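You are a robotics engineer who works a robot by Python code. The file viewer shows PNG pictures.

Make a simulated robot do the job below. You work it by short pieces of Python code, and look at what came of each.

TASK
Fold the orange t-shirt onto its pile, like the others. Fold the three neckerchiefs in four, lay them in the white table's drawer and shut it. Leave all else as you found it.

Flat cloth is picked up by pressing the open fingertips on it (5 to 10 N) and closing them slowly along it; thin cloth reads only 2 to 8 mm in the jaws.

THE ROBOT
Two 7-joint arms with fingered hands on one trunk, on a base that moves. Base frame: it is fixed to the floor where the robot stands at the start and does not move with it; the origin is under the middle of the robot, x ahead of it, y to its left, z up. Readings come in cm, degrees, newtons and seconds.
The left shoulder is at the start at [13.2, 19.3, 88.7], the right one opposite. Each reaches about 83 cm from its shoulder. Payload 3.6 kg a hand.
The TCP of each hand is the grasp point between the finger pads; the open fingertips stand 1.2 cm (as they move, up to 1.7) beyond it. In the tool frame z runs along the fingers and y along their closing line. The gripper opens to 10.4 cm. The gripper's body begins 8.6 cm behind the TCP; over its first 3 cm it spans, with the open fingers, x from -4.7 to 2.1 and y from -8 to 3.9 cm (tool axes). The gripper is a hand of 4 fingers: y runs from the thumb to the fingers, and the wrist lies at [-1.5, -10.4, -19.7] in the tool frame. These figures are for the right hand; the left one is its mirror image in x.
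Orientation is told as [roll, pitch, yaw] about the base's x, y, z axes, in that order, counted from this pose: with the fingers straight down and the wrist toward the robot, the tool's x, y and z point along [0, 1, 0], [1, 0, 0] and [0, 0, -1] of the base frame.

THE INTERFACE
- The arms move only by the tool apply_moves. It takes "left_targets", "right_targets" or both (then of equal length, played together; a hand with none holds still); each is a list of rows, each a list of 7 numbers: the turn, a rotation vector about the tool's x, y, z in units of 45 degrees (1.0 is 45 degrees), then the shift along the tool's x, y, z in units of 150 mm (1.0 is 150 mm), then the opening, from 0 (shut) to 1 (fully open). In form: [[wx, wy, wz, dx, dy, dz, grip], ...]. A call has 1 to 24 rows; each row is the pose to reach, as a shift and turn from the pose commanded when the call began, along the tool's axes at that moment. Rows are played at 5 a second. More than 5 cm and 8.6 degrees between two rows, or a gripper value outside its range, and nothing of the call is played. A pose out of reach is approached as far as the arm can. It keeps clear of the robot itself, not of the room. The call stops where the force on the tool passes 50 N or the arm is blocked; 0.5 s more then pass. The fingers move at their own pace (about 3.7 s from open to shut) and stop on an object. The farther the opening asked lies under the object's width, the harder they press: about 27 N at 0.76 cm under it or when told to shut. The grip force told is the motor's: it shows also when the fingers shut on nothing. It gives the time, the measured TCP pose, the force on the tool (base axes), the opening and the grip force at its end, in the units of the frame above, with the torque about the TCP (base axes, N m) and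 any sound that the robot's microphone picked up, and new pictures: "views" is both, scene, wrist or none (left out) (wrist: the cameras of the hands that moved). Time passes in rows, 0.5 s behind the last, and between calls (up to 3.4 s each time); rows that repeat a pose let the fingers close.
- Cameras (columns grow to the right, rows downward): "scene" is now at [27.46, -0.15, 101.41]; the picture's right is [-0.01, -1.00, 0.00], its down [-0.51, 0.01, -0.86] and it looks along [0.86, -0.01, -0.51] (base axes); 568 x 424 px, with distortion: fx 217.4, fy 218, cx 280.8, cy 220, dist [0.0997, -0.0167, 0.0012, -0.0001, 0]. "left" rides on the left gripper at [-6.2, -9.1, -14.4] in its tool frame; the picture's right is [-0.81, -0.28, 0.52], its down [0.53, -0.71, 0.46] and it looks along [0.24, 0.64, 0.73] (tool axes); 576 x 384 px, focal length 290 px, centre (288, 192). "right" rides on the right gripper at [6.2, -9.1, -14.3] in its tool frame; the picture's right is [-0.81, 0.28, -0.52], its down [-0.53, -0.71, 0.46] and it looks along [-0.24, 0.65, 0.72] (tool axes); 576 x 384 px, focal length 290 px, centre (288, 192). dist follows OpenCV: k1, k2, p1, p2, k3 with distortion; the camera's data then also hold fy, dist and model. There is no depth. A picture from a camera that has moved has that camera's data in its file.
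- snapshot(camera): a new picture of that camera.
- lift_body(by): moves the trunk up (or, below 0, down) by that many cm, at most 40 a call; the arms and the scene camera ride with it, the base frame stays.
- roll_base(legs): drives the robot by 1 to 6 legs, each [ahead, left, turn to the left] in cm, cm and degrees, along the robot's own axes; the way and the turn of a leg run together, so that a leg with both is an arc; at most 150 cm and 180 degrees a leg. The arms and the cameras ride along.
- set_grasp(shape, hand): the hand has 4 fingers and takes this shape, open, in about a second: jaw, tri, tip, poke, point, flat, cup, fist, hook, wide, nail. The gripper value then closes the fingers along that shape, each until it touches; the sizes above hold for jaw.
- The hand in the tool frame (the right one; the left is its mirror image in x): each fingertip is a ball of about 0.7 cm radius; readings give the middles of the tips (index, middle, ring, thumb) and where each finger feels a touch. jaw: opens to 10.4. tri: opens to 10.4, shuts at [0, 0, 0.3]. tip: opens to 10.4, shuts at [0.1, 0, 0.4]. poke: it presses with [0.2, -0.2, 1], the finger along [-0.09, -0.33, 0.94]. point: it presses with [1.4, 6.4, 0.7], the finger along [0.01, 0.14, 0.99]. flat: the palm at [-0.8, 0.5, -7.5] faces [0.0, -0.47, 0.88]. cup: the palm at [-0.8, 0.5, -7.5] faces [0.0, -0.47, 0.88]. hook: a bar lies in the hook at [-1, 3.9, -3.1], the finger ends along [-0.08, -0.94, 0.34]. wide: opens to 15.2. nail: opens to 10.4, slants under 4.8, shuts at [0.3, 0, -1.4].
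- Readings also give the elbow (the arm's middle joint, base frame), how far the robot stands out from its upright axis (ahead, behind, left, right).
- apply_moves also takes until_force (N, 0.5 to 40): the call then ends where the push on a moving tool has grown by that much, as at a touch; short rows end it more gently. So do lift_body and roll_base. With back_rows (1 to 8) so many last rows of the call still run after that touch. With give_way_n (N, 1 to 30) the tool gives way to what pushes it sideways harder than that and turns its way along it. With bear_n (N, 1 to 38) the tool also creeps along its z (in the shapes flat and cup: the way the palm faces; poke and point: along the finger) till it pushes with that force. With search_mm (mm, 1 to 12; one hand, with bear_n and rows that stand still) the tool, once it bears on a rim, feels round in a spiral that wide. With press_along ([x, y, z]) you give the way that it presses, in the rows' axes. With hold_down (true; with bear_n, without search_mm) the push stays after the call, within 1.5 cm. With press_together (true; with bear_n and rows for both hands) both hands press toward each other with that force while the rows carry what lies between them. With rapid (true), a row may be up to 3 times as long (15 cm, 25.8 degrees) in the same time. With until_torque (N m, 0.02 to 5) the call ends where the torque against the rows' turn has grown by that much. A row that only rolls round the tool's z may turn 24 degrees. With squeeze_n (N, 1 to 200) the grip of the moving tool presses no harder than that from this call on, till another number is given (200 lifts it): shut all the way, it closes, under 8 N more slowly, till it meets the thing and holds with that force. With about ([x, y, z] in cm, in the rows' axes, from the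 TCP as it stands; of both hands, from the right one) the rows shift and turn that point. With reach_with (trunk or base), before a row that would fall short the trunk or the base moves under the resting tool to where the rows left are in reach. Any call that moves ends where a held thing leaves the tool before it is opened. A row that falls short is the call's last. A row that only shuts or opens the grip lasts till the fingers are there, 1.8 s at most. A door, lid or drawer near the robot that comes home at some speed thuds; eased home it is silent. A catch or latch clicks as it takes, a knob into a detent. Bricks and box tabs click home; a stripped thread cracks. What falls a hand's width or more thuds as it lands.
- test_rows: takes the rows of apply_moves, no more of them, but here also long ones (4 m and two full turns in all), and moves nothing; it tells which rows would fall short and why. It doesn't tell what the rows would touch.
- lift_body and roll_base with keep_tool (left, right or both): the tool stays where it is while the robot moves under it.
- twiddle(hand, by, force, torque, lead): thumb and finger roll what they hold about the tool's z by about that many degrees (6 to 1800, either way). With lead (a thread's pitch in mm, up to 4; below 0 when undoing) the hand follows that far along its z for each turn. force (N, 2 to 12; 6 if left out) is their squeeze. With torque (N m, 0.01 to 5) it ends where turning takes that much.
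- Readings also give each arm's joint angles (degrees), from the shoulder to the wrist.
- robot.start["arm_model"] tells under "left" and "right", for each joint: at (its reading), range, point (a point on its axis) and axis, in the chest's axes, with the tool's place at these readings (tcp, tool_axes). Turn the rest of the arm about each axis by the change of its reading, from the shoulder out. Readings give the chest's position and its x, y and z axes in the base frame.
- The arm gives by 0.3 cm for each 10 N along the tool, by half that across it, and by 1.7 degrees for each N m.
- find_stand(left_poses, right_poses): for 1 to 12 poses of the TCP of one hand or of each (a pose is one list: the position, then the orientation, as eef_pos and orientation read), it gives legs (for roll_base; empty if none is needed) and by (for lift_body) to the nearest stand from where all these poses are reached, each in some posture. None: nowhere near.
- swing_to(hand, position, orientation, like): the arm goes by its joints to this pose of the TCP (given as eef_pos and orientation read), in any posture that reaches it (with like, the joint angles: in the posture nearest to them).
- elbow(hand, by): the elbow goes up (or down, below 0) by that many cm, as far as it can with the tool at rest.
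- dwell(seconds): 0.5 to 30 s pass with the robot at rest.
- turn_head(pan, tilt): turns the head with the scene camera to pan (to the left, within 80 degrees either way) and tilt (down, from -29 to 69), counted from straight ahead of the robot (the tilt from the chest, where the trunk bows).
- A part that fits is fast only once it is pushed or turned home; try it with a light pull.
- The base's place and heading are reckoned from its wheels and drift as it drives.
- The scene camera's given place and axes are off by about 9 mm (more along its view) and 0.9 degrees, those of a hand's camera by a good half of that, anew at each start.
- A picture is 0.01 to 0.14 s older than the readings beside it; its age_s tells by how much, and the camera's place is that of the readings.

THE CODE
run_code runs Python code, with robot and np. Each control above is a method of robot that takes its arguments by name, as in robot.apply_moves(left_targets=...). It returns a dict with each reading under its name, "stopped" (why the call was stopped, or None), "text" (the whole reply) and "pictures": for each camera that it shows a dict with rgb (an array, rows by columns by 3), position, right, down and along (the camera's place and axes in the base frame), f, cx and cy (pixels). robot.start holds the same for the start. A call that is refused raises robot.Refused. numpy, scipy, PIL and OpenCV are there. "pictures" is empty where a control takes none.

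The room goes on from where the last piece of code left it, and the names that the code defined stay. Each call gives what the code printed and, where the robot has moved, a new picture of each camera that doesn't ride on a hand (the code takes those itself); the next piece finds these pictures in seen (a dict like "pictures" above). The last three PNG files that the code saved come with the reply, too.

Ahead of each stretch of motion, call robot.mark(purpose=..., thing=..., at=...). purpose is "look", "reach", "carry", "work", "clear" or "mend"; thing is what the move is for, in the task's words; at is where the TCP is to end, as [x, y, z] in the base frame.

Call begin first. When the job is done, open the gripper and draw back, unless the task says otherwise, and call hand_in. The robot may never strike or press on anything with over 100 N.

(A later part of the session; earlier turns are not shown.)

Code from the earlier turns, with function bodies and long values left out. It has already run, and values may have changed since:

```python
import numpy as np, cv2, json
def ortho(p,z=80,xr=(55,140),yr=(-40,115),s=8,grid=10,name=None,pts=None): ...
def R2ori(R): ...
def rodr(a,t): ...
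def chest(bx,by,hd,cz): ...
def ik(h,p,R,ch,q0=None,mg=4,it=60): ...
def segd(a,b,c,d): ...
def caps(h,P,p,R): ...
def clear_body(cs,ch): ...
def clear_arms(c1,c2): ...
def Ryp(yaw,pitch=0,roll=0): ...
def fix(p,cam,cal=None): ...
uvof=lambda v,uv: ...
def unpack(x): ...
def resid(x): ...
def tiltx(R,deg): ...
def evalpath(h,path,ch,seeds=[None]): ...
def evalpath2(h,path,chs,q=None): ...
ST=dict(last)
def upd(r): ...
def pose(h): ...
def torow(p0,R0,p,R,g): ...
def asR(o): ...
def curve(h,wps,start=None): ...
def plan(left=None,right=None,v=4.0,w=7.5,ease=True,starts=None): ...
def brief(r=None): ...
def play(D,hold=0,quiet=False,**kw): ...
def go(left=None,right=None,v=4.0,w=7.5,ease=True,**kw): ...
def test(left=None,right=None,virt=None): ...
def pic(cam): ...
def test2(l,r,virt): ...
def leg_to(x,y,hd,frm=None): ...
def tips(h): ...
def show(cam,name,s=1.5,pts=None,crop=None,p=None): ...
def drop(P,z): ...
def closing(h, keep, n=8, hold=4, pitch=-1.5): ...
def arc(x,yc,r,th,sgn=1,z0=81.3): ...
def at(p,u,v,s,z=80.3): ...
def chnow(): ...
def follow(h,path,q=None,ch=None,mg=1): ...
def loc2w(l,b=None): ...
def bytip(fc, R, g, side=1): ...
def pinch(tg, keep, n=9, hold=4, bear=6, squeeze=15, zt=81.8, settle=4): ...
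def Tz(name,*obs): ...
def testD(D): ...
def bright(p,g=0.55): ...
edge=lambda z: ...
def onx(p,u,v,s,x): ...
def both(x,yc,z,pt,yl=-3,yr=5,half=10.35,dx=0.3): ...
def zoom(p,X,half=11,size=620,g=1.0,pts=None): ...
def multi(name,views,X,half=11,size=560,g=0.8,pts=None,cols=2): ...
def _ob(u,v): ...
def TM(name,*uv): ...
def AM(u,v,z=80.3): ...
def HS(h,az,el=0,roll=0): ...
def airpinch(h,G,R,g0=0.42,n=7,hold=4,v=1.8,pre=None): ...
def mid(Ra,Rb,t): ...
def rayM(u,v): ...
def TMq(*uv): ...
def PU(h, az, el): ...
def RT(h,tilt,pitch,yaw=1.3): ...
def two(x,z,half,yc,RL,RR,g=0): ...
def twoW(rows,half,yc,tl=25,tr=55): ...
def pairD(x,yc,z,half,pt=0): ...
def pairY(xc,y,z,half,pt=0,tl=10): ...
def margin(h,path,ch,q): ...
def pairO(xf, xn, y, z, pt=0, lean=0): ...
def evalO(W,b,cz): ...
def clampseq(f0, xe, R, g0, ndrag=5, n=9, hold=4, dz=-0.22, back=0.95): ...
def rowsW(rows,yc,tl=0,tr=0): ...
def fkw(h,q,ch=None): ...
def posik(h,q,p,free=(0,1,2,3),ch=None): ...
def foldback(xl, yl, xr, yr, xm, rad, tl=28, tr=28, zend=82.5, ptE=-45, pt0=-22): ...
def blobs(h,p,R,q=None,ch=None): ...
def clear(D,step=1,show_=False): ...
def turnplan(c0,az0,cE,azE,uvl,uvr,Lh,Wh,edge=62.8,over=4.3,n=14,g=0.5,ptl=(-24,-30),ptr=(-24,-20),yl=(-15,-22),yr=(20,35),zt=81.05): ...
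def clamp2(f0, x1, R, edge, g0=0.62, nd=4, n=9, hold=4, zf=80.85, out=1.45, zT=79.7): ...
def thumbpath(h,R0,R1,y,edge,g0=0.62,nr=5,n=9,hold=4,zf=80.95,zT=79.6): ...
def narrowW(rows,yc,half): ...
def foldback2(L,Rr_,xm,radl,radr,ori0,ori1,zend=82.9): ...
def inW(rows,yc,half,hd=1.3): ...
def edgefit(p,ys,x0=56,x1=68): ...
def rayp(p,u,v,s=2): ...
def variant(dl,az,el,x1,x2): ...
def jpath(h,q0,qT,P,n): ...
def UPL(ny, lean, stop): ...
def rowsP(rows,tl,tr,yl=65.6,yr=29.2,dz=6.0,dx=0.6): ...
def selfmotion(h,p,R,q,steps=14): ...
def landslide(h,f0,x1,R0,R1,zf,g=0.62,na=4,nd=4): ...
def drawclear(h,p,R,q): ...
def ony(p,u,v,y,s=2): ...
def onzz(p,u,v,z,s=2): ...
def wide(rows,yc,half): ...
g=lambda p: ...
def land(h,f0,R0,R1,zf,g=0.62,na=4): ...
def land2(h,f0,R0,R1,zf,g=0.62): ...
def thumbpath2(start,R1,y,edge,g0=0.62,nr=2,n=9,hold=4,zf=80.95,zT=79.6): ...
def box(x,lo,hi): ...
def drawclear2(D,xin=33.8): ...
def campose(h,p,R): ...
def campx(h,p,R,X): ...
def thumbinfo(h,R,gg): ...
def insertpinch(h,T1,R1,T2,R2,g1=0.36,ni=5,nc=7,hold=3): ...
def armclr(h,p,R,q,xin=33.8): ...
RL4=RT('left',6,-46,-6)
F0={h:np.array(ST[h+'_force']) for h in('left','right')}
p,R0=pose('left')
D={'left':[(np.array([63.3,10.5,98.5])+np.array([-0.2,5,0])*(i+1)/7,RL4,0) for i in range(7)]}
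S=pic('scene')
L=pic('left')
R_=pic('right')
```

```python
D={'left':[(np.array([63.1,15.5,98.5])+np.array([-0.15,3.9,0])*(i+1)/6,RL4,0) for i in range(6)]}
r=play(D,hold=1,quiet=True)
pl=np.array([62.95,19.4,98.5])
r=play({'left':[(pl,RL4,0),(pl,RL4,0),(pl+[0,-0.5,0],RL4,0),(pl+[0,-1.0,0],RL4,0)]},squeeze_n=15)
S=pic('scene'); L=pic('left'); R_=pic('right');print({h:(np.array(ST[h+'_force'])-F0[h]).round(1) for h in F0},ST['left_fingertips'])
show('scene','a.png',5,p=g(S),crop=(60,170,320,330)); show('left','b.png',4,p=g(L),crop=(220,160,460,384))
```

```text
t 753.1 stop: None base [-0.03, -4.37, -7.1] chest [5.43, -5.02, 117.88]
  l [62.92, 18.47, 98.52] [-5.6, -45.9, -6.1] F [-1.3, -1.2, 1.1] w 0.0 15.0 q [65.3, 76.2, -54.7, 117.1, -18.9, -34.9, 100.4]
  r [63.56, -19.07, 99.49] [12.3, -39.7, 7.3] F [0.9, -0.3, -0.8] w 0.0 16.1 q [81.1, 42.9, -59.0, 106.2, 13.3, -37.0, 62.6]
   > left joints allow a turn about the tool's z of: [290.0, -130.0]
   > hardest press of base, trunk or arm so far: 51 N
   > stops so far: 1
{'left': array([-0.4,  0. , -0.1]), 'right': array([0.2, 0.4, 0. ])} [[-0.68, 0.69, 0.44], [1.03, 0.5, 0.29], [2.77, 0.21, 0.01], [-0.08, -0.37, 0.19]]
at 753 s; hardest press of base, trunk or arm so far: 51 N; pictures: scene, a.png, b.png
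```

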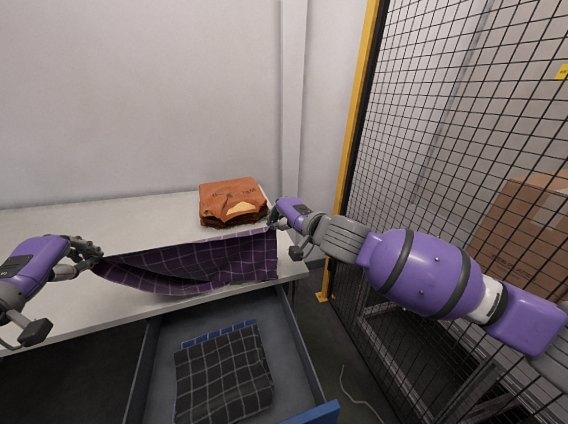

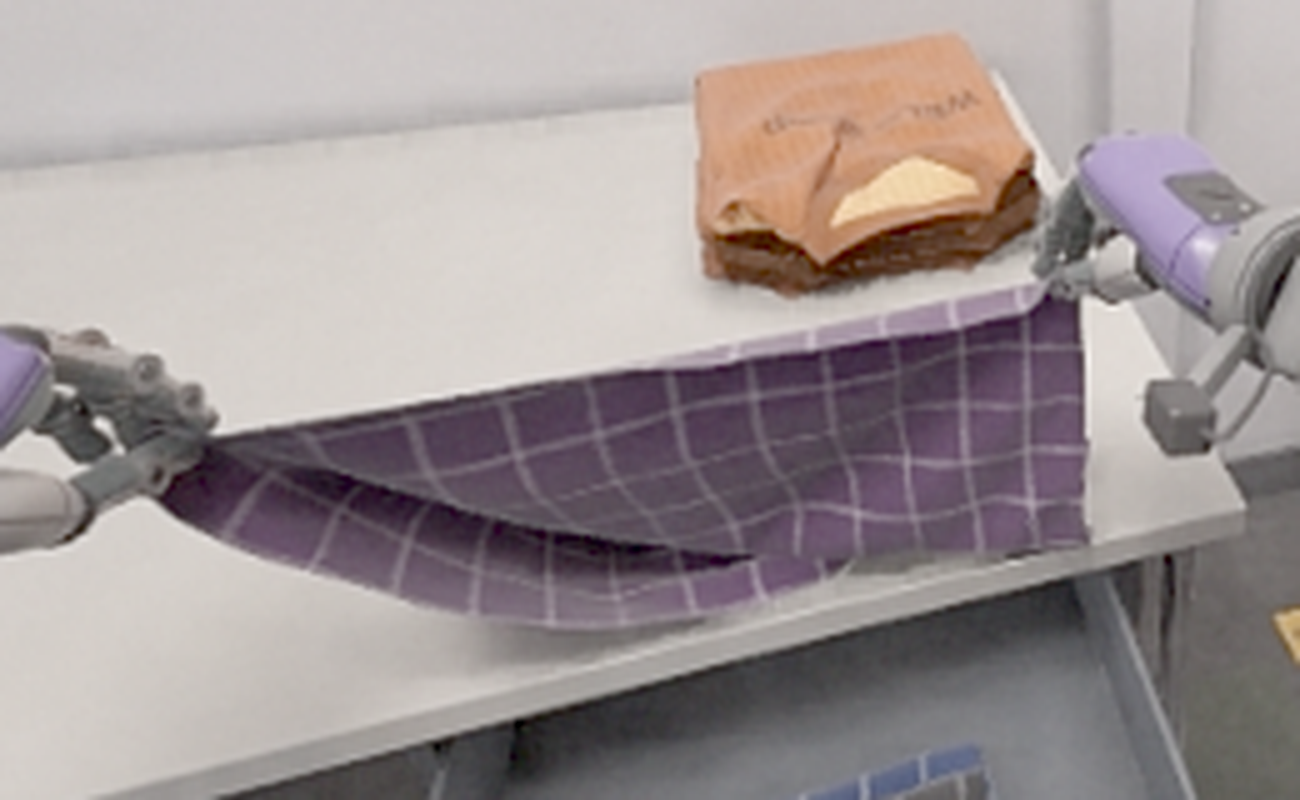

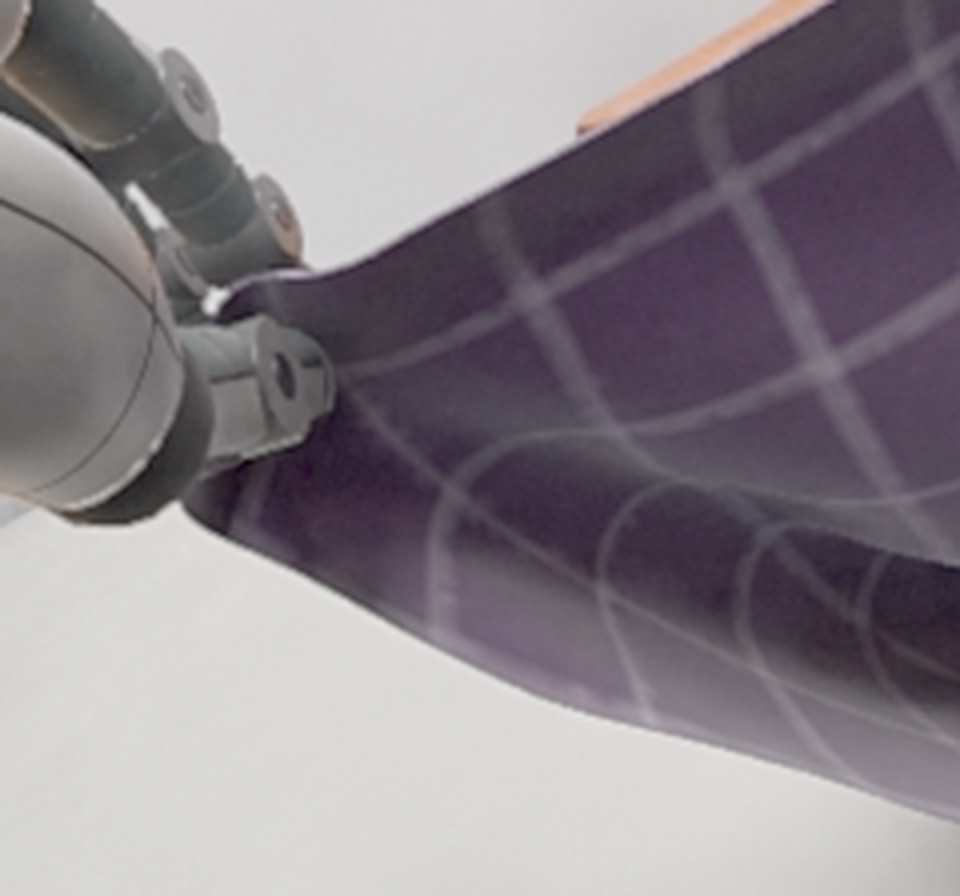

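```python
def relW(rows,half,b=None,dz=0.8):
    b=b or ST['robot x, y, heading'];a=np.radians(b[2]);U=np.array([np.cos(a),np.sin(a),0]);V=np.array([-np.sin(a),np.cos(a),0]);Wl=[];Wr=[]
    for u,v,z,pt,tl,da in rows:
        c=np.array([b[0],b[1],z])+U*u+V*v;Vv=rodr([0,0,1],np.radians(da))@V
        Wl.append((c+Vv*half-[0,0,dz/2],RT('left',tl,pt,b[2]+da-4),0));Wr.append((c-Vv*half+[0,0,dz/2],RT('right',tl,pt,b[2]+da+2),0))
    return Wl,Wr
Wl,Wr=relW([(62.5,10.5,108,-38,18,7),(59,7,121,-28,32,4),(51,3,124,-22,38,1),(45.5,1,123.6,-19,41,-1)],18.6)
print([w[0].round(1) for w in Wl],[w[0].round(1) for w in Wr])
follow('left',Wl);follow('right',Wr)
D=plan(Wl,Wr,v=3.0)
print([round(float(np.linalg.norm(a[0]-b[0])),1) for a,b in zip(D['left'],D['right'])])
if testD(D):
    robot.mark(purpose='carry',thing='purple neckerchief',at=np.round(Wr[-1][0],1).tolist())
    r=play(D)
    S=pic('scene'); L=pic('left'); R_=pic('right')
    show('scene','a.png',2,p=g(S)); show('left','b.png',1.6,p=g(L)); show('right','c.png',1.6,p=g(R_))
```

```text
[array([ 63.3,  16.9, 107.6]), array([ 60.4,  13.9, 120.6]), array([ 52.9,  10.8, 123.6]), array([ 47.9,   9.4, 123.2])] [array([ 63.3, -20.3, 108.4]), array([ 58.4, -23.3, 121.4]), array([ 49. , -26.2, 124.4]), array([ 42.6, -27.4, 124. ])]
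l [ 63.32  16.92 107.6 ] [ 88.  79. -60. 116.  32. -28.  71.] e0.0 elb [ 21.  43. 114.]
l [ 60.39  13.86 120.6 ] [110.  75. -56. 107.  88. -44.  38.] e0.0 elb [ 24.  42. 117.]
l [ 52.93  10.8  123.6 ] [114.  79. -53. 115.  98. -51.  44.] e0.0 elb [ 22.  43. 118.]
l [ 47.87   9.41 123.2 ] [114.  84. -51. 123. 105. -51.  47.] e0.0 elb [ 19.  44. 118.]
r [ 63.26 -20.28 108.4 ] [ 93.  46. -58. 110.  29. -45.  62.] e0.0 elb [ 24. -48. 108.]
r [ 58.38 -23.29 121.4 ] [110.  54. -53. 107.  70. -53.  52.] e0.0 elb [ 22. -50. 116.]
r [ 48.97 -26.19 124.4 ] [111.  68. -46. 118.  85. -58.  57.] e0.0 elb [ 15. -54. 117.]
r [ 42.62 -27.42 124.  ] [109.  81. -42. 128.  95. -56.  61.] e0.0 elb [  8. -55. 118.]
[37.5, 37.4, 37.3, 37.2, 37.2, 37.2, 37.2, 37.2, 37.2, 37.2, 37.2, 37.2, 37.2, 37.2, 37.2]
['every row is in reach']
t 756.9 stop: None base [-0.03, -4.37, -7.1] chest [5.44, -5.02, 117.87]
  l [47.78, 9.55, 123.14] [-41.0, -19.1, -12.2] F [-0.3, -2.3, 1.4] w 0.01 15.2 q [112.5, 84.5, -50.4, 123.0, 105.1, -50.4, 46.4]
  r [42.62, -27.47, 123.92] [41.1, -19.1, -6.0] F [0.1, -0.5, -0.3] w 0.0 15.9 q [106.4, 80.5, -39.7, 127.7, 94.6, -55.5, 60.4]
   > left joints allow a turn about the tool's z of: [190.0, -150.0]
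   > right joints allow a turn about the tool's z of: [140.0, -200.0]
   > hardest press of base, trunk or arm so far: 51 N
   > stops so far: 1
at 757 s; hardest press of base, trunk or arm so far: 51 N; pictures: scene, a.png, b.png, c.png
```

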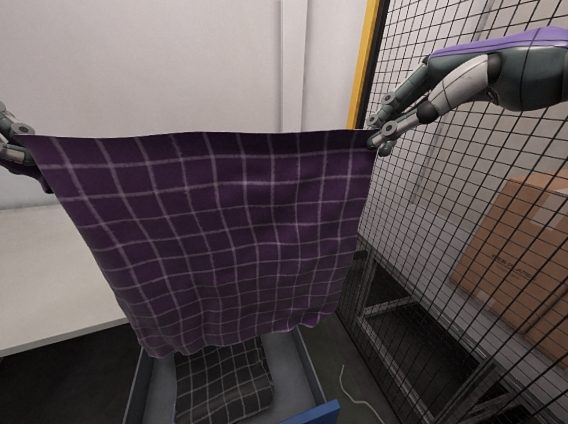

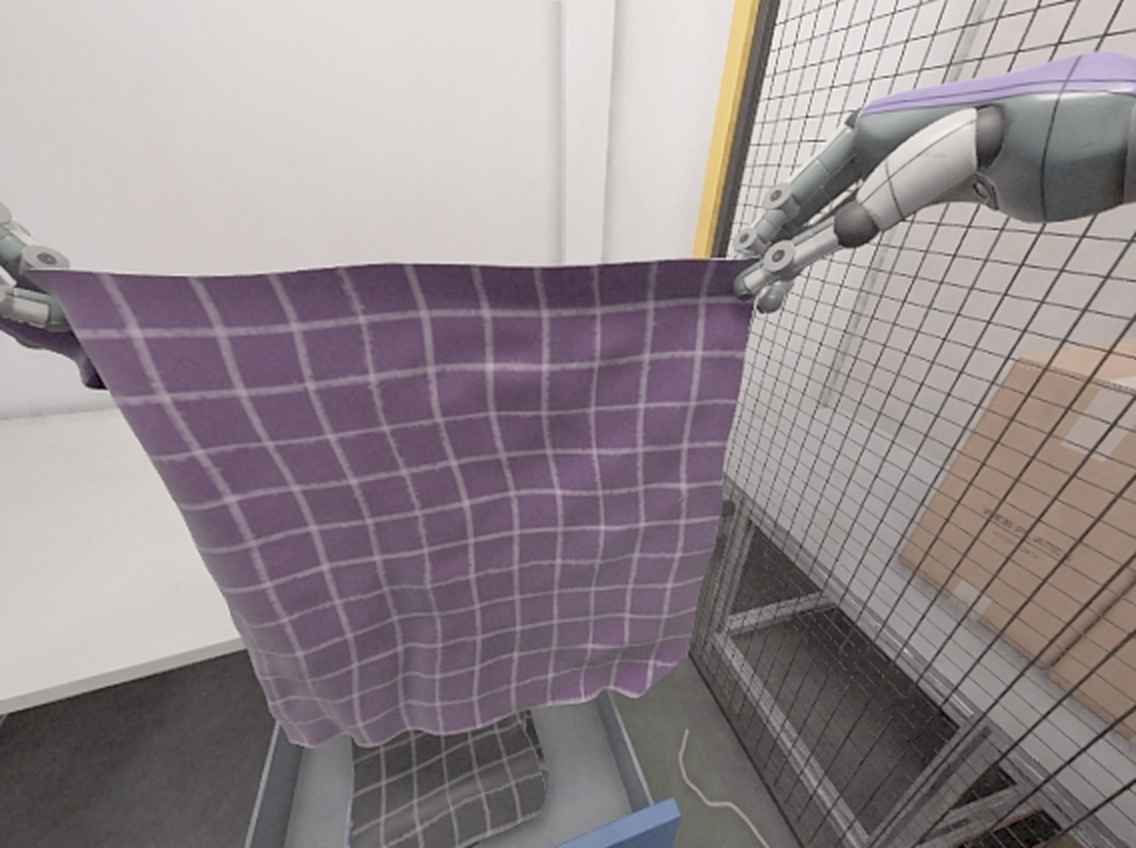

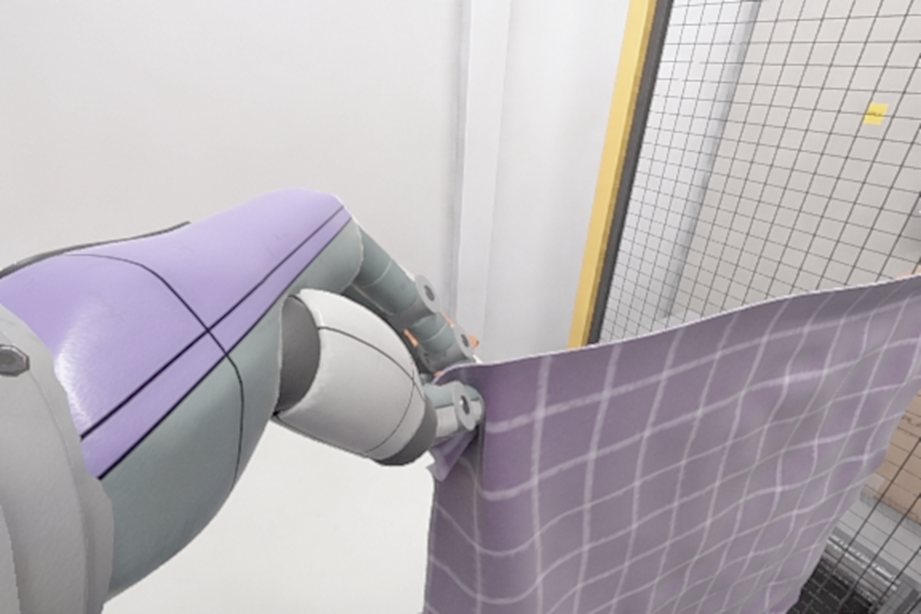

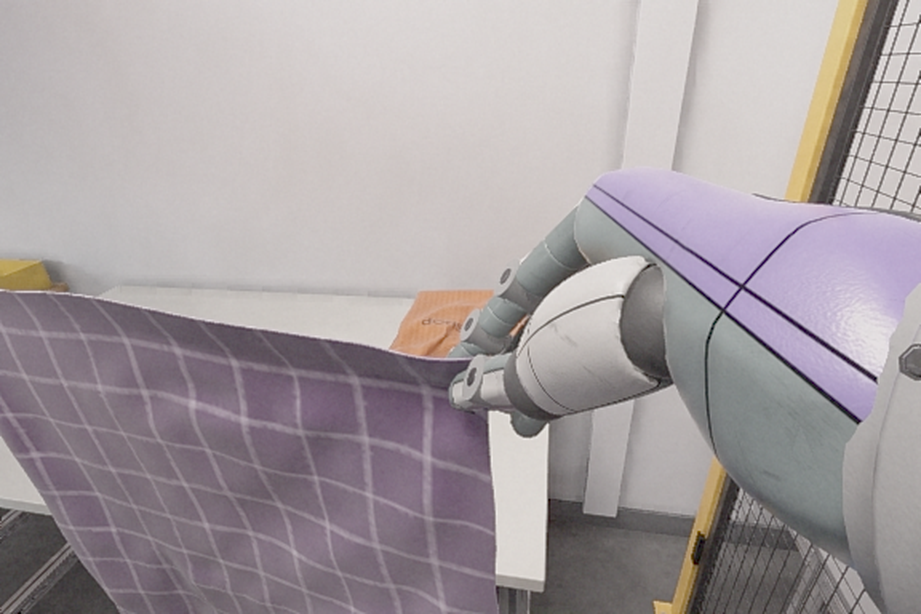

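```python
robot.mark(purpose='carry',thing='purple neckerchief',at=[61,48.5,123.5])
l1=leg_to(0,30,-2);l2=leg_to(15.6,47,2.3,frm=[0,30,-2]);print(l1,l2)
r=upd(robot.roll_base(legs=[l1,l2]));brief(r)
S=pic('scene'); L=pic('left'); R_=pic('right');S38,L38,R38=S,L,R_
show('scene','a.png',2,p=g(S)); show('left','b.png',1.6,p=g(L)); show('right','c.png',1.6,p=g(R_))
print(edgefit(S,[85,80,75,20,15,10,5]))
```

```text
[-2.697524101381841, 34.27537650314268, 5.099999999999994] [15.64812446463979, 16.963081739508905, 4.300000000000011]
t 762.7 stop: None base [15.85, 47.48, 2.0] chest [20.84, 47.68, 117.89]
  l [60.34, 68.77, 123.19] [-41.0, -19.2, -3.2] F [-0.1, -2.3, 1.2] w 0.01 15.1 q [112.5, 84.5, -50.4, 123.0, 105.1, -50.4, 46.3]
  r [61.18, 31.37, 123.97] [41.1, -19.1, 3.1] F [0.3, -0.5, -1.1] w 0.0 15.1 q [106.5, 80.4, -39.8, 127.5, 94.6, -55.7, 60.2]
   > hardest press of base, trunk or arm so far: 51 N
   > stops so far: 1
[(85, np.float64(59.75)), (80, np.float64(60.4)), (75, np.float64(67.95)), (20, np.float64(62.4)), (15, np.float64(64.45)), (10, np.float64(62.8)), (5, np.float64(62.9))]
at 763 s; hardest press of base, trunk or arm so far: 51 N; pictures: scene, a.png, b.png, c.png
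```

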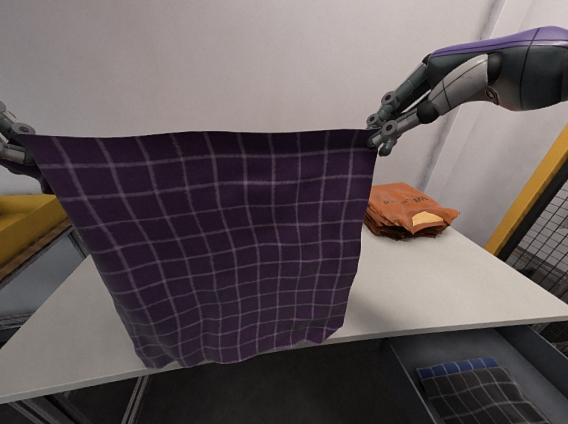

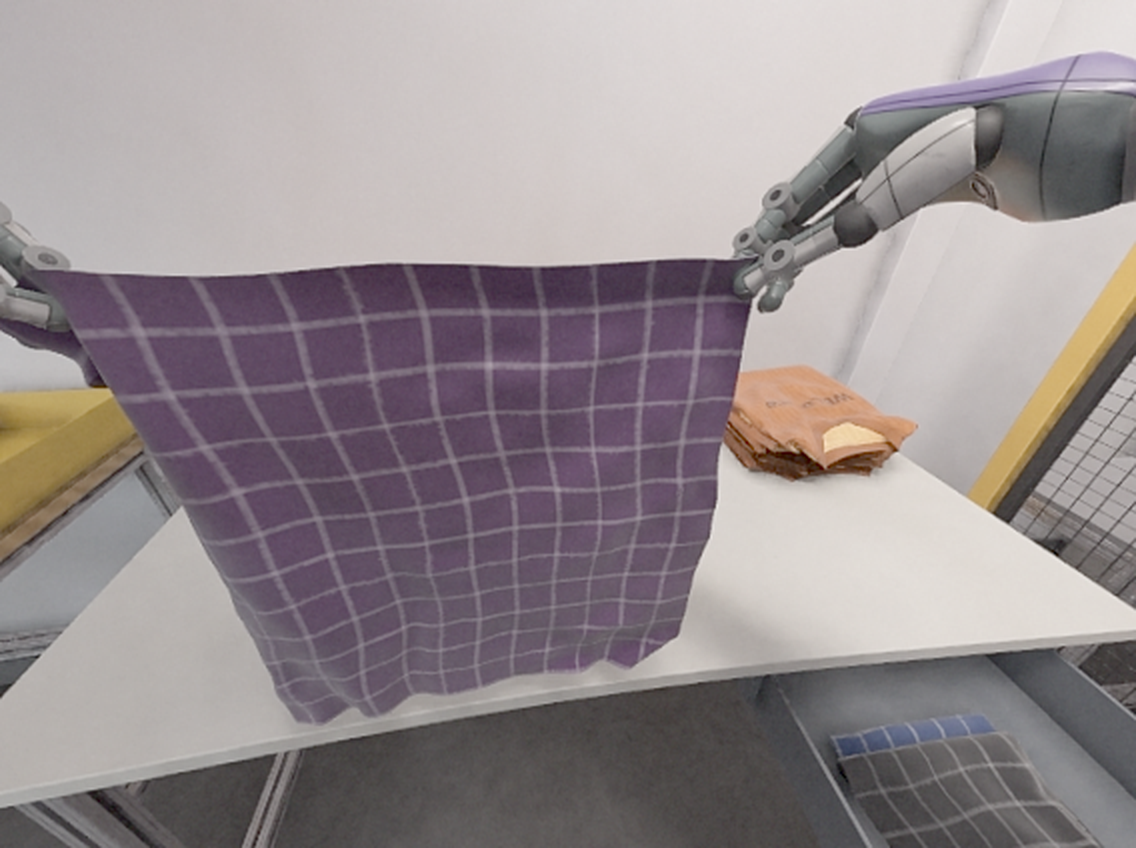

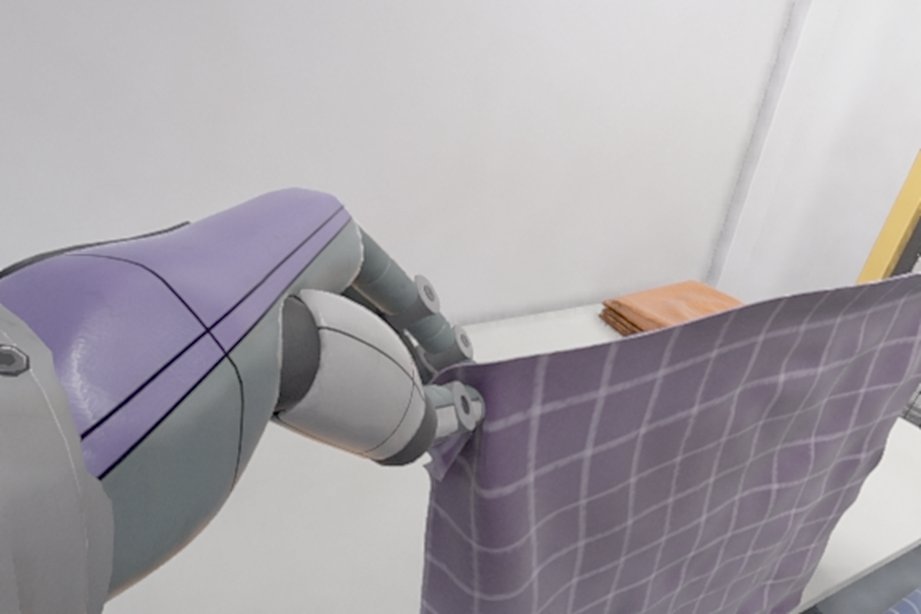

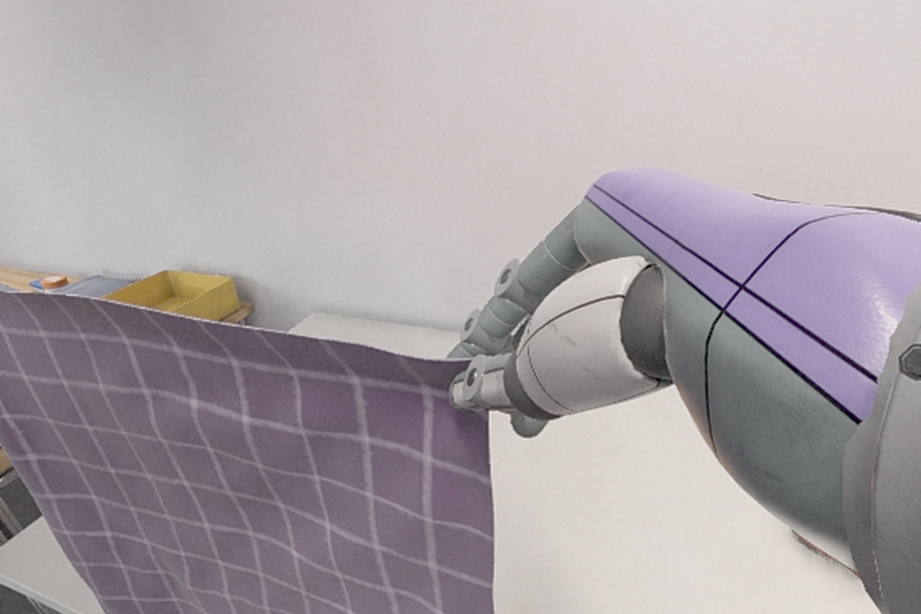

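```python
for n,(u,v) in dict(l1L=(138,331),l2L=(165,397),l3L=(192,452),l1R=(705,297),l2R=(698,353),l3R=(692,402),l1M=(425,313),l6M=(452,538),botM=(470,692),botL=(310,722),botR=(680,636)).items():
    print(n,onx(S,u,v,2,61.3).round(1))
def wide2(rows,yc,half,off=0.4,k=0.03):
    Wl=[];Wr=[]
    for x,z,pt,tl,ang in rows:
        d=off*np.array([np.cos(np.radians(ang)),0,np.sin(np.radians(ang))])
        Wl.append((np.array([x-half*k,yc+half+(x-70)*k,z])-d,RT('left',tl,pt,-2),0));Wr.append((np.array([x+half*k,yc-half+(x-70)*k,z])+d,RT('right',tl,pt,3),0))
    return Wl,Wr
Wl,Wr=wide2([(58.9,121.5,-18,41,90),(58.6,115.5,-18,40,90),(60.5,111.5,-21,38,85),(66,107.5,-26,35,75),(75.5,104,-32,30,60),(84.5,102,-37,26,55)],48.5,18.6)
follow('left',Wl);follow('right',Wr)
D=plan(Wl,Wr,v=2.6);ok=testD(D)
```

```text
l1L [ 61.3  66.4 121.7]
l2L [ 61.3  66.9 117.7]
l3L [ 61.3  67.1 113.8]
l1R [ 61.3  34.2 123.1]
l2R [ 61.3  34.  119.4]
l3R [ 61.3  33.8 115.7]
l1M [ 61.3  51.4 122.6]
l6M [ 61.3  52.2 104.3]
botM [61.3 52.9 82.4]
botL [61.3 68.8 81.3]
botR [61.3 30.7 88.1]
l [ 58.34  66.77 121.1 ] [112.  87. -51. 131. 100. -48.  55.] e0.0 elb [ 25.  98. 118.]
l [ 58.04  66.76 115.1 ] [105.  93. -57. 137.  93. -37.  54.] e0.0 elb [ 22.  98. 118.]
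l [ 59.91  66.81 111.1 ] [100.  92. -63. 137.  79. -29.  58.] e0.0 elb [ 23.  98. 118.]
l [ 65.34  66.98 107.11] [ 95.  84. -67. 130.  57. -24.  66.] e0.0 elb [ 27.  98. 116.]
l [ 74.74  67.27 103.65] [ 92.  69. -68. 113.  41. -22.  67.] e0.0 elb [ 34.  96. 112.]
l [ 83.71  67.53 101.67] [ 94.  55. -70.  93.  37. -16.  62.] e0.0 elb [ 40.  92. 110.]
r [ 59.46  29.57 121.9 ] [102.  89. -40. 131. 100. -49.  56.] e0.0 elb [ 27.  -3. 118.]
r [ 59.16  29.56 115.9 ] [ 95.  97. -47. 137.  95. -36.  55.] e0.0 elb [ 24.  -3. 119.]
r [ 61.09  29.61 111.9 ] [ 90.  96. -52. 137.  79. -29.  60.] e0.0 elb [ 25.  -3. 119.]
r [ 66.66  29.78 107.89] [ 86.  86. -57. 131.  57. -26.  67.] e0.0 elb [ 29.  -2. 116.]
r [ 76.26  30.06 104.35] [ 85.  69. -59. 114.  43. -25.  64.] e0.0 elb [ 36.   1. 111.]
r [ 85.29  30.33 102.33] [ 89.  55. -62.  93.  39. -20.  56.] e0.0 elb [ 42.   5. 108.]
['every row is in reach']
at 764 s; hardest press of base, trunk or arm so far: 51 N; pictures: scene
```

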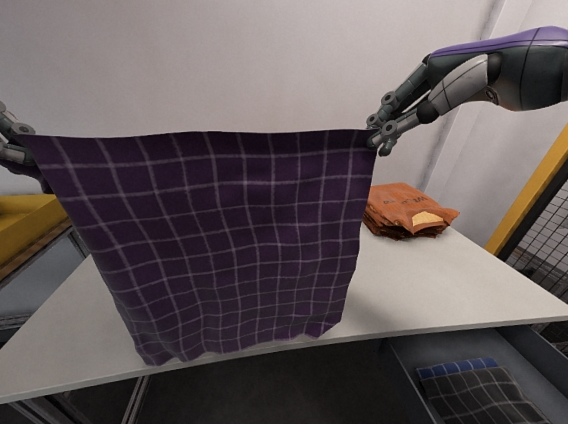

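```python
Wl,Wr=wide2([(58.9,121.5,-18,41,90),(58.6,116,-18,40,90),(60.5,112,-21,38,85),(66,108,-26,35,75),(75.5,104.3,-32,30,60),(86,102,-37,26,55)],48.5,18.6,off=0)
D=plan(Wl,Wr,v=2.5)
if testD(D):
    robot.mark(purpose='work',thing='purple neckerchief (first fold)',at=np.round(Wr[-1][0],1).tolist())
    r=play(D,hold=1)
    S=pic('scene'); L=pic('left'); R_=pic('right')
    show('scene','a.png',3,p=g(S),crop=(60,130,420,424));ortho(g(S),80.3,(52,95),(20,80),14,5,'b.png'); show('left','c.png',1.6,p=g(L))
```

```text
['every row is in reach']
t 769.1 stop: None base [15.89, 47.52, 2.0] chest [20.96, 47.81, 117.88]
  l [85.56, 67.68, 101.92] [-26.0, -37.1, -2.0] F [-1.0, -2.1, 1.3] w 0.01 15.3 q [95.8, 52.4, -71.3, 88.0, 43.2, -14.9, 55.3]
  r [86.68, 30.39, 101.95] [26.0, -36.9, 3.1] F [1.3, -0.4, -0.7] w 0.0 15.7 q [90.8, 53.6, -64.3, 89.4, 42.1, -18.0, 53.9]
   > left joints allow a turn about the tool's z of: [10.0, -160.0]
   > right joints allow a turn about the tool's z of: [160.0, -10.0]
   > hardest press of base, trunk or arm so far: 51 N
   > stops so far: 1
at 769 s; hardest press of base, trunk or arm so far: 51 N; pictures: scene, a.png, b.png, c.png
```

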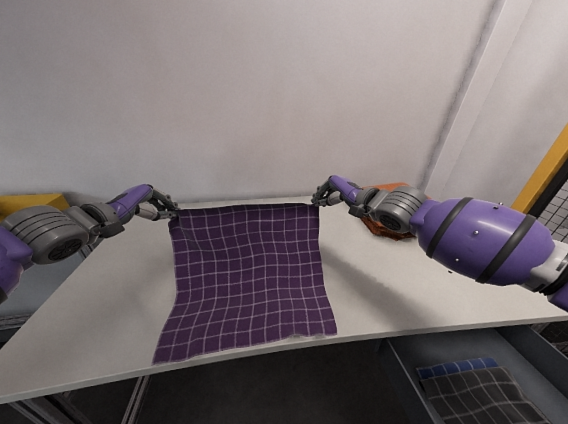

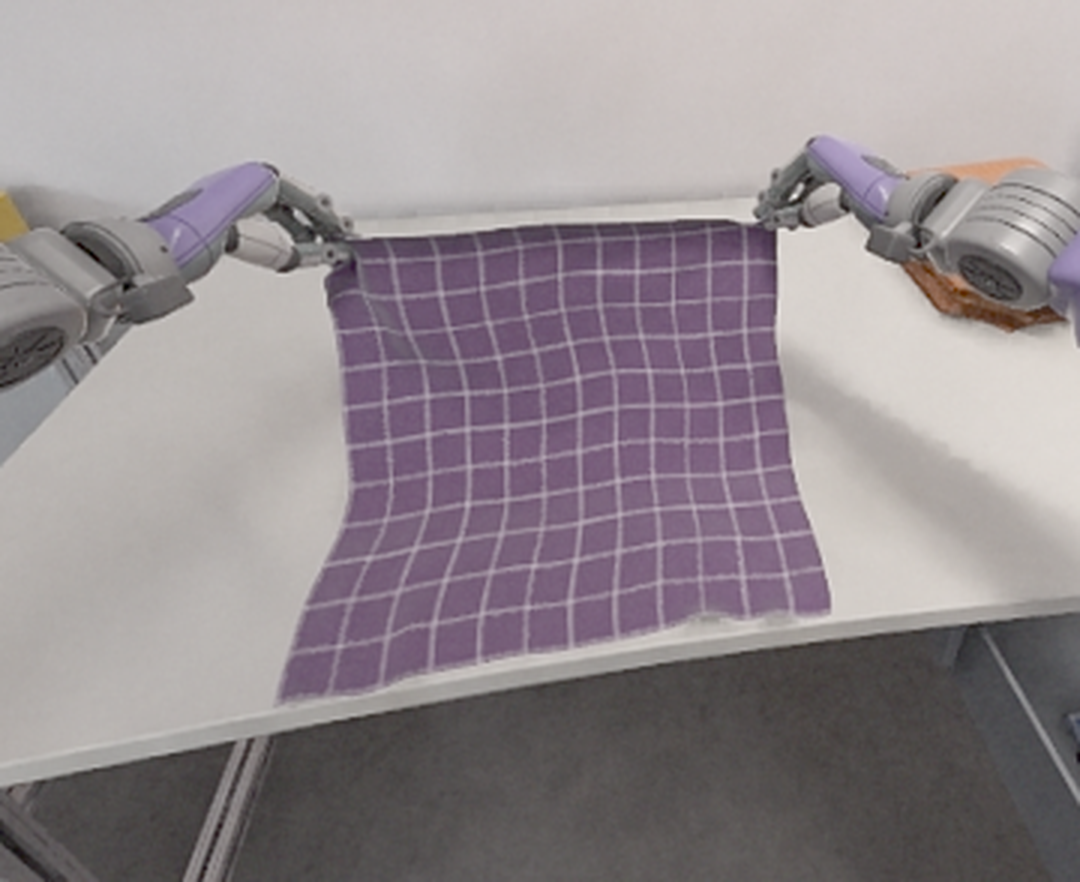

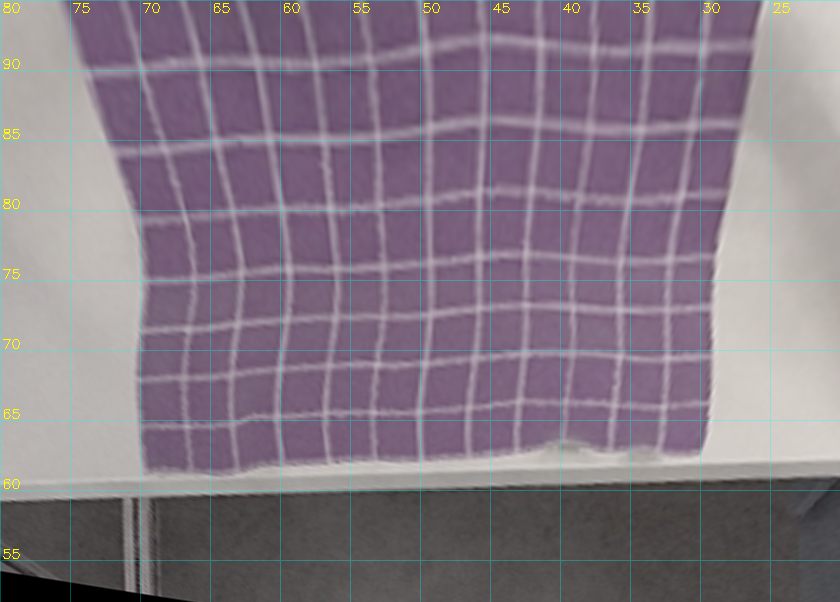

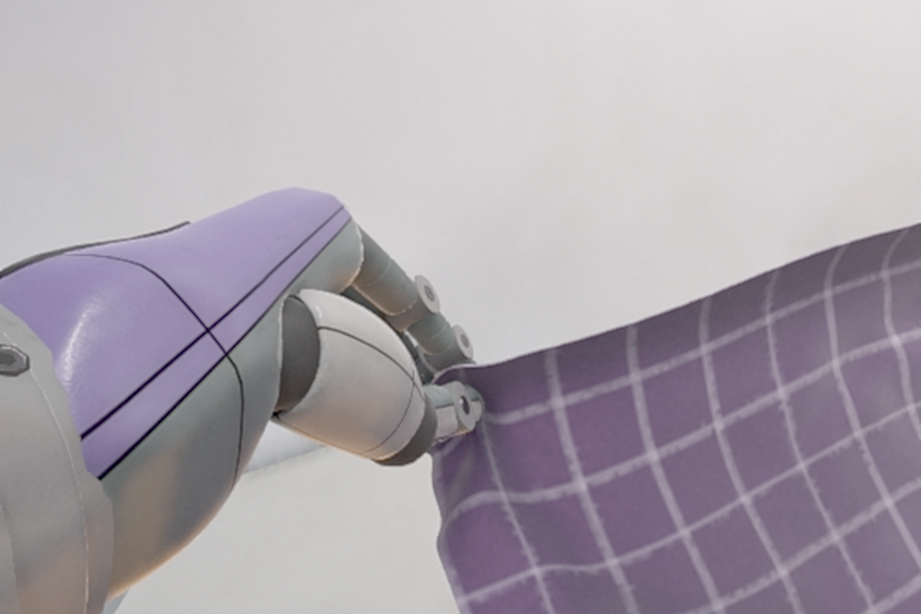

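```python
Wl,Wr=wide2([(90.2,101,-39,24,55)],48.4,18.4,off=0)
D=plan(Wl,Wr,v=1.6)
if testD(D):
    r=play(D,hold=1)
    S=pic('scene');ortho(g(S),80.2,(55,90),(24,76),18,5,'b.png');print(edgefit(S,[78,72,60,50,40,27,22],x1=63.5))
```

```text
['every row is in reach']
t 770.9 stop: None base [15.89, 47.52, 2.0] chest [20.96, 47.81, 117.88]
  l [89.66, 67.44, 101.01] [-24.2, -38.9, -2.0] F [-0.8, -1.9, 1.5] w 0.01 15.4 q [98.2, 45.4, -74.1, 76.3, 44.2, -10.7, 51.6]
  r [90.71, 30.6, 101.06] [24.0, -39.1, 3.1] F [1.2, -0.6, -0.6] w 0.0 16.1 q [93.4, 47.0, -66.7, 78.1, 42.3, -13.8, 49.8]
   > left joints allow a turn about the tool's z of: [60.0, -140.0]
   > right joints allow a turn about the tool's z of: [140.0, -10.0]
   > hardest press of base, trunk or arm so far: 51 N
   > stops so far: 1
[(78, np.float64(60.45)), (72, np.float64(60.7)), (60, np.float64(61.1)), (50, np.float64(61.45)), (40, np.float64(61.75)), (27, np.float64(62.15)), (22, np.float64(62.3))]
at 771 s; hardest press of base, trunk or arm so far: 51 N; pictures: scene, b.png
```

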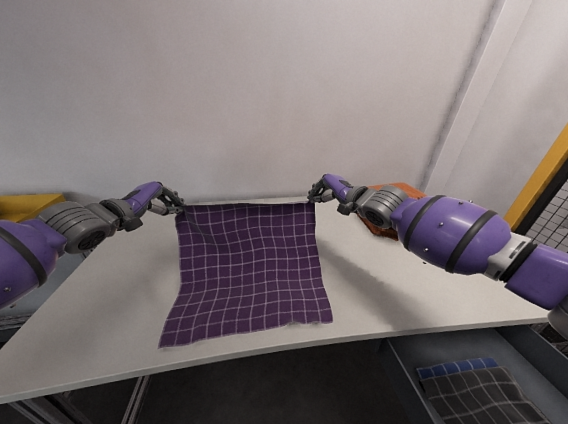

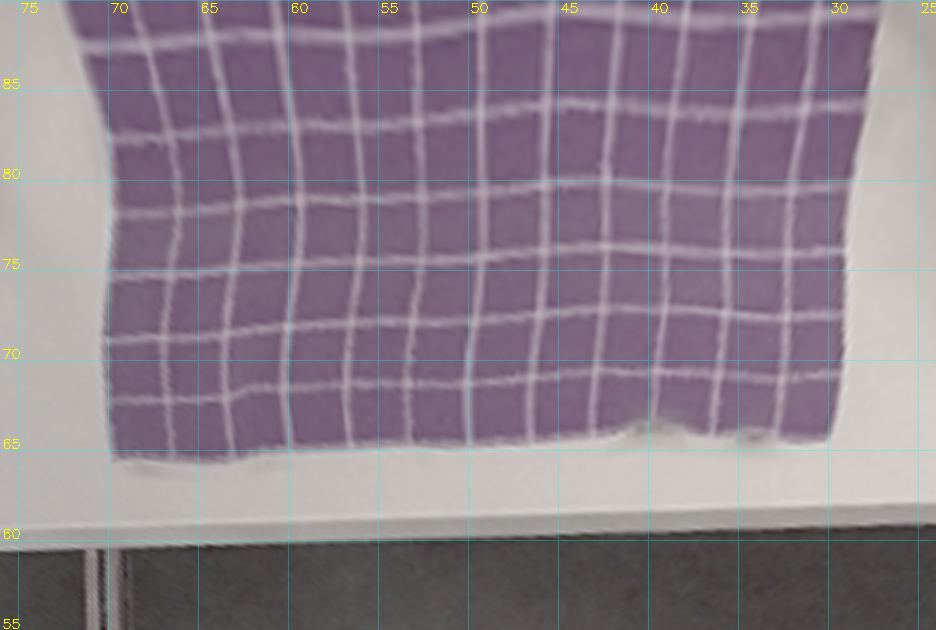

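```python
def foldback3(xmL,xmR,yL,yR,ori0,ori1,hd=1.9,pts=((2,98.7),(-2,97.4),(-6,94.4),(-10.4,90.5),(-14.9,85.9),(-17.0,82.8))):
    Wl=[];Wr=[]
    for (dx,z),k in zip(pts,np.linspace(0,1,len(pts))):
        pt,tl,yw=np.array(ori0)+(np.array(ori1)-np.array(ori0))*k
        for W,xm,ye,h,s in((Wl,xmL,yL,'left',-1),(Wr,xmR,yR,'right',1)):
            y0=pose(h)[0][1];W.append(([xm+dx,y0+(ye-y0)*min(1,k*1.5+.3),z],RT(h,tl,pt,hd+s*yw),0))
    return Wl,Wr
Wl,Wr=foldback3(84.9,86.1,66.95,30.65,(-39,24,2),(-46,10,1))
D=plan(Wl,Wr,v=2.4)
DRX=33.0
q=np.array(ST['right_joint angles'])
for x in D['right']:
    c,q,P=drawclear('right',x[0],x[1],q);print(c,end=' ')
if testD(D):
    robot.mark(purpose='work',thing='purple neckerchief (first fold)',at=np.round(Wr[-1][0],1).tolist())
    r=play(D,hold=1)
    S=pic('scene'); L=pic('left'); R_=pic('right')
    ortho(g(S),80.5,(55,92),(24,76),18,5,'a.png'); show('left','b.png',1.6,p=g(L)); show('right','c.png',1.6,p=g(R_))
```

```text
25.3 23.6 21.3 19.2 17.4 15.7 14.2 12.9 11.6 10.4 9.2 7.8 6.2 5.5 ['every row is in reach']
t 774.6 stop: None base [15.89, 47.52, 2.0] chest [20.97, 47.81, 117.86]
  l [67.84, 67.0, 82.8] [-9.8, -45.9, 0.9] F [-1.2, -1.2, 1.5] w 0.01 15.1 q [20.3, 34.5, -21.3, 113.6, -40.4, -22.5, 76.6]
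  r [69.12, 30.66, 82.81] [10.0, -45.9, 2.9] F [2.1, -0.9, -0.8] w 0.0 15.6 q [18.2, 32.5, -16.4, 113.3, -34.2, -18.9, 69.1]
   > left joints allow a turn about the tool's z of: [290.0, -90.0]
   > right joints allow a turn about the tool's z of: [70.0, -290.0]
   > hardest press of base, trunk or arm so far: 51 N
   > stops so far: 1
at 775 s; hardest press of base, trunk or arm so far: 51 N; pictures: scene, a.png, b.png, c.png
```

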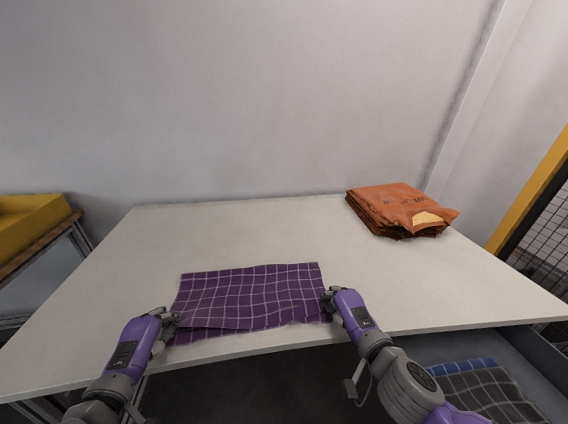

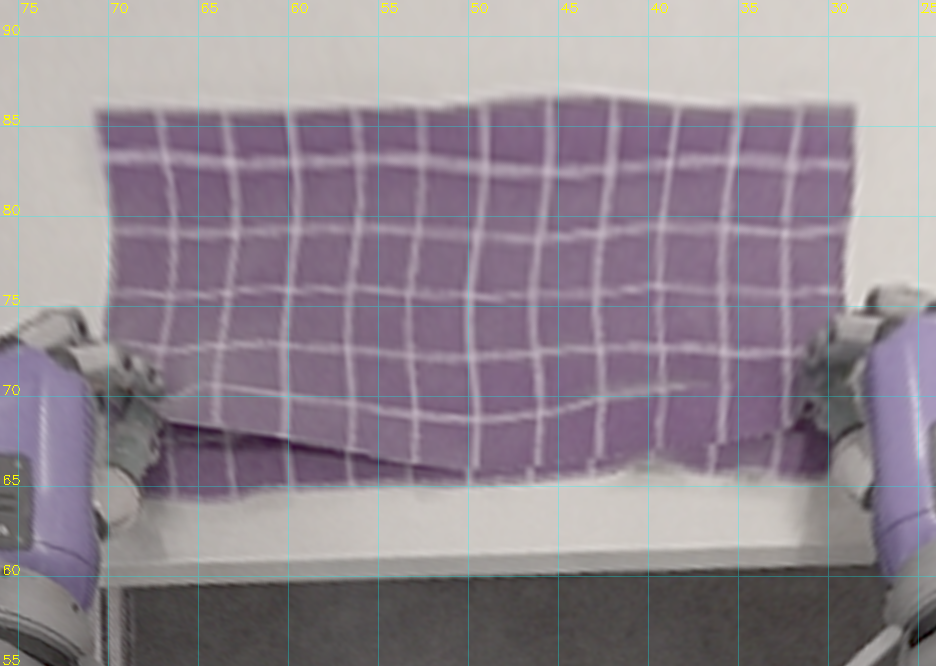

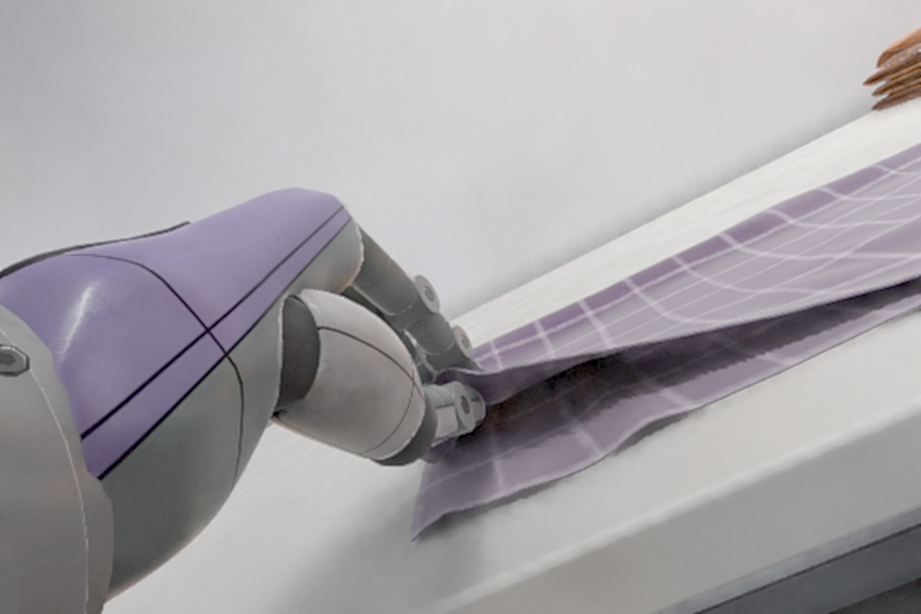

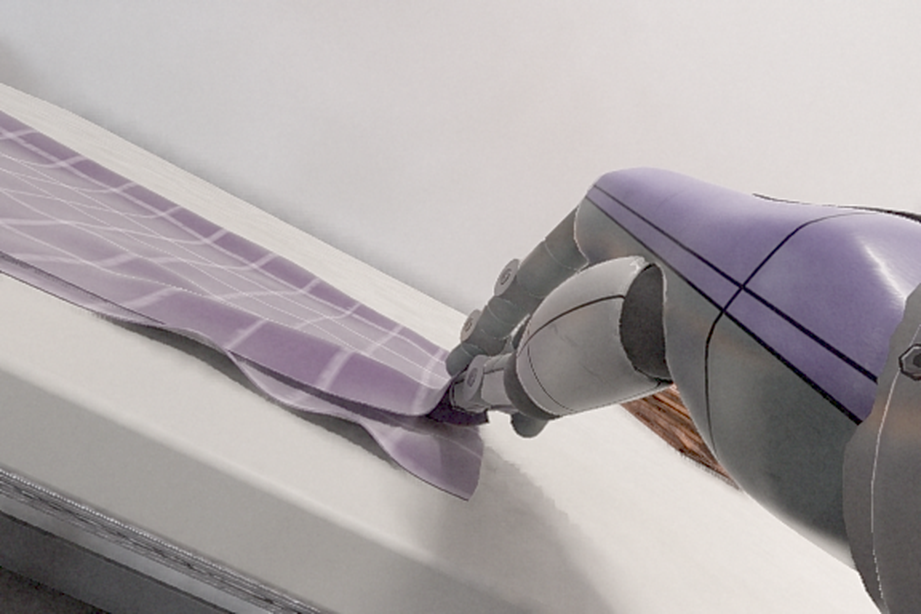

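```python
robot.mark(purpose='clear',thing='purple neckerchief',at=[68,48.8,88])
D={};starts={}
for h,s,dx in(('left',1,-1.3),('right',-1,-0.2)):
    p,R0=pose(h);seq=[(p+np.array([dx,0,-0.2])*t,R0,0) for t in(.5,1)];p=seq[-1][0]
    for i in range(5):
        t=min(1,(i+1)/4);seq.append((p+np.array([-0.9,0.2*s,0.7])*t,R0,0.28*t))
    seq+=[(p+np.array([-2.2,1.0*s,1.3]),R0,0.3),(p+np.array([-3.4,1.8*s,2.8]),R0,0.32)]
    D[h]=seq;starts[h]=(seq[-1][0],R0)
TP=turnplan((75.4,49.6),91.5,(78.9,49.6),-5,(10.0,0),(-14.2,1),20.5,10.3,edge=61.6,yl=(-15,-40),yr=(20,5),ptl=(-24,-31),ptr=(-24,-24),g=0.42)
W={h:[(starts[h][0]+[2,0,3.2],mid(starts[h][1],TP[h][0][1],0.35),0.38),(TP[h][0][0]+[0,0,4.5],TP[h][0][1],0.42)] for h in D}
D2=plan(W['left'],W['right'],v=3.5,starts=starts)
D={h:D[h]+[(p,R0,max(0.32,g_)) for p,R0,g_ in D2[h]] for h in D}
q=np.array(ST['right_joint angles']);cl=[]
for p,R0,g_ in D['right']:
    c,q,P=drawclear('right',p,R0,q);cl.append(c)
print(cl)
if min(cl)>2.5 and testD(D): r=play(D)
S=pic('scene'); L=pic('left');R_=pic('right')
ortho(g(S),80.4,(55,95),(20,78),15,5,'a.png');show('left','b.png',1.6,p=g(L));show('right','c.png',1.6,p=g(R_))
```

```text
[5.6, 5.5, 5.7, 5.8, 5.9, 6.0, 6.0, 6.5, 7.8, 10.3, 14.4, 15.7, 15.8, 15.8, 16.2, 16.5]
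['every row is in reach']
t 778.4 stop: None base [15.88, 47.52, 2.0] chest [20.96, 47.81, 117.86]
  l [77.6, 58.87, 87.0] [0.3, -23.9, -15.0] F [-0.2, -0.7, 1.1] w 4.24 0.1 q [67.3, 35.6, -51.0, 102.2, 14.8, -50.2, 42.6]
  r [79.16, 36.35, 87.05] [-0.2, -24.2, 19.8] F [1.1, -0.4, -0.6] w 4.33 0.0 q [67.9, 42.0, -50.7, 100.6, 21.4, -43.5, 39.5]
   > left joints allow a turn about the tool's z of: [40.0, -190.0]
   > right joints allow a turn about the tool's z of: [200.0, -30.0]
   > hardest press of base, trunk or arm so far: 51 N
   > stops so far: 1
at 778 s; hardest press of base, trunk or arm so far: 51 N; pictures: scene, a.png, b.png, c.png
```

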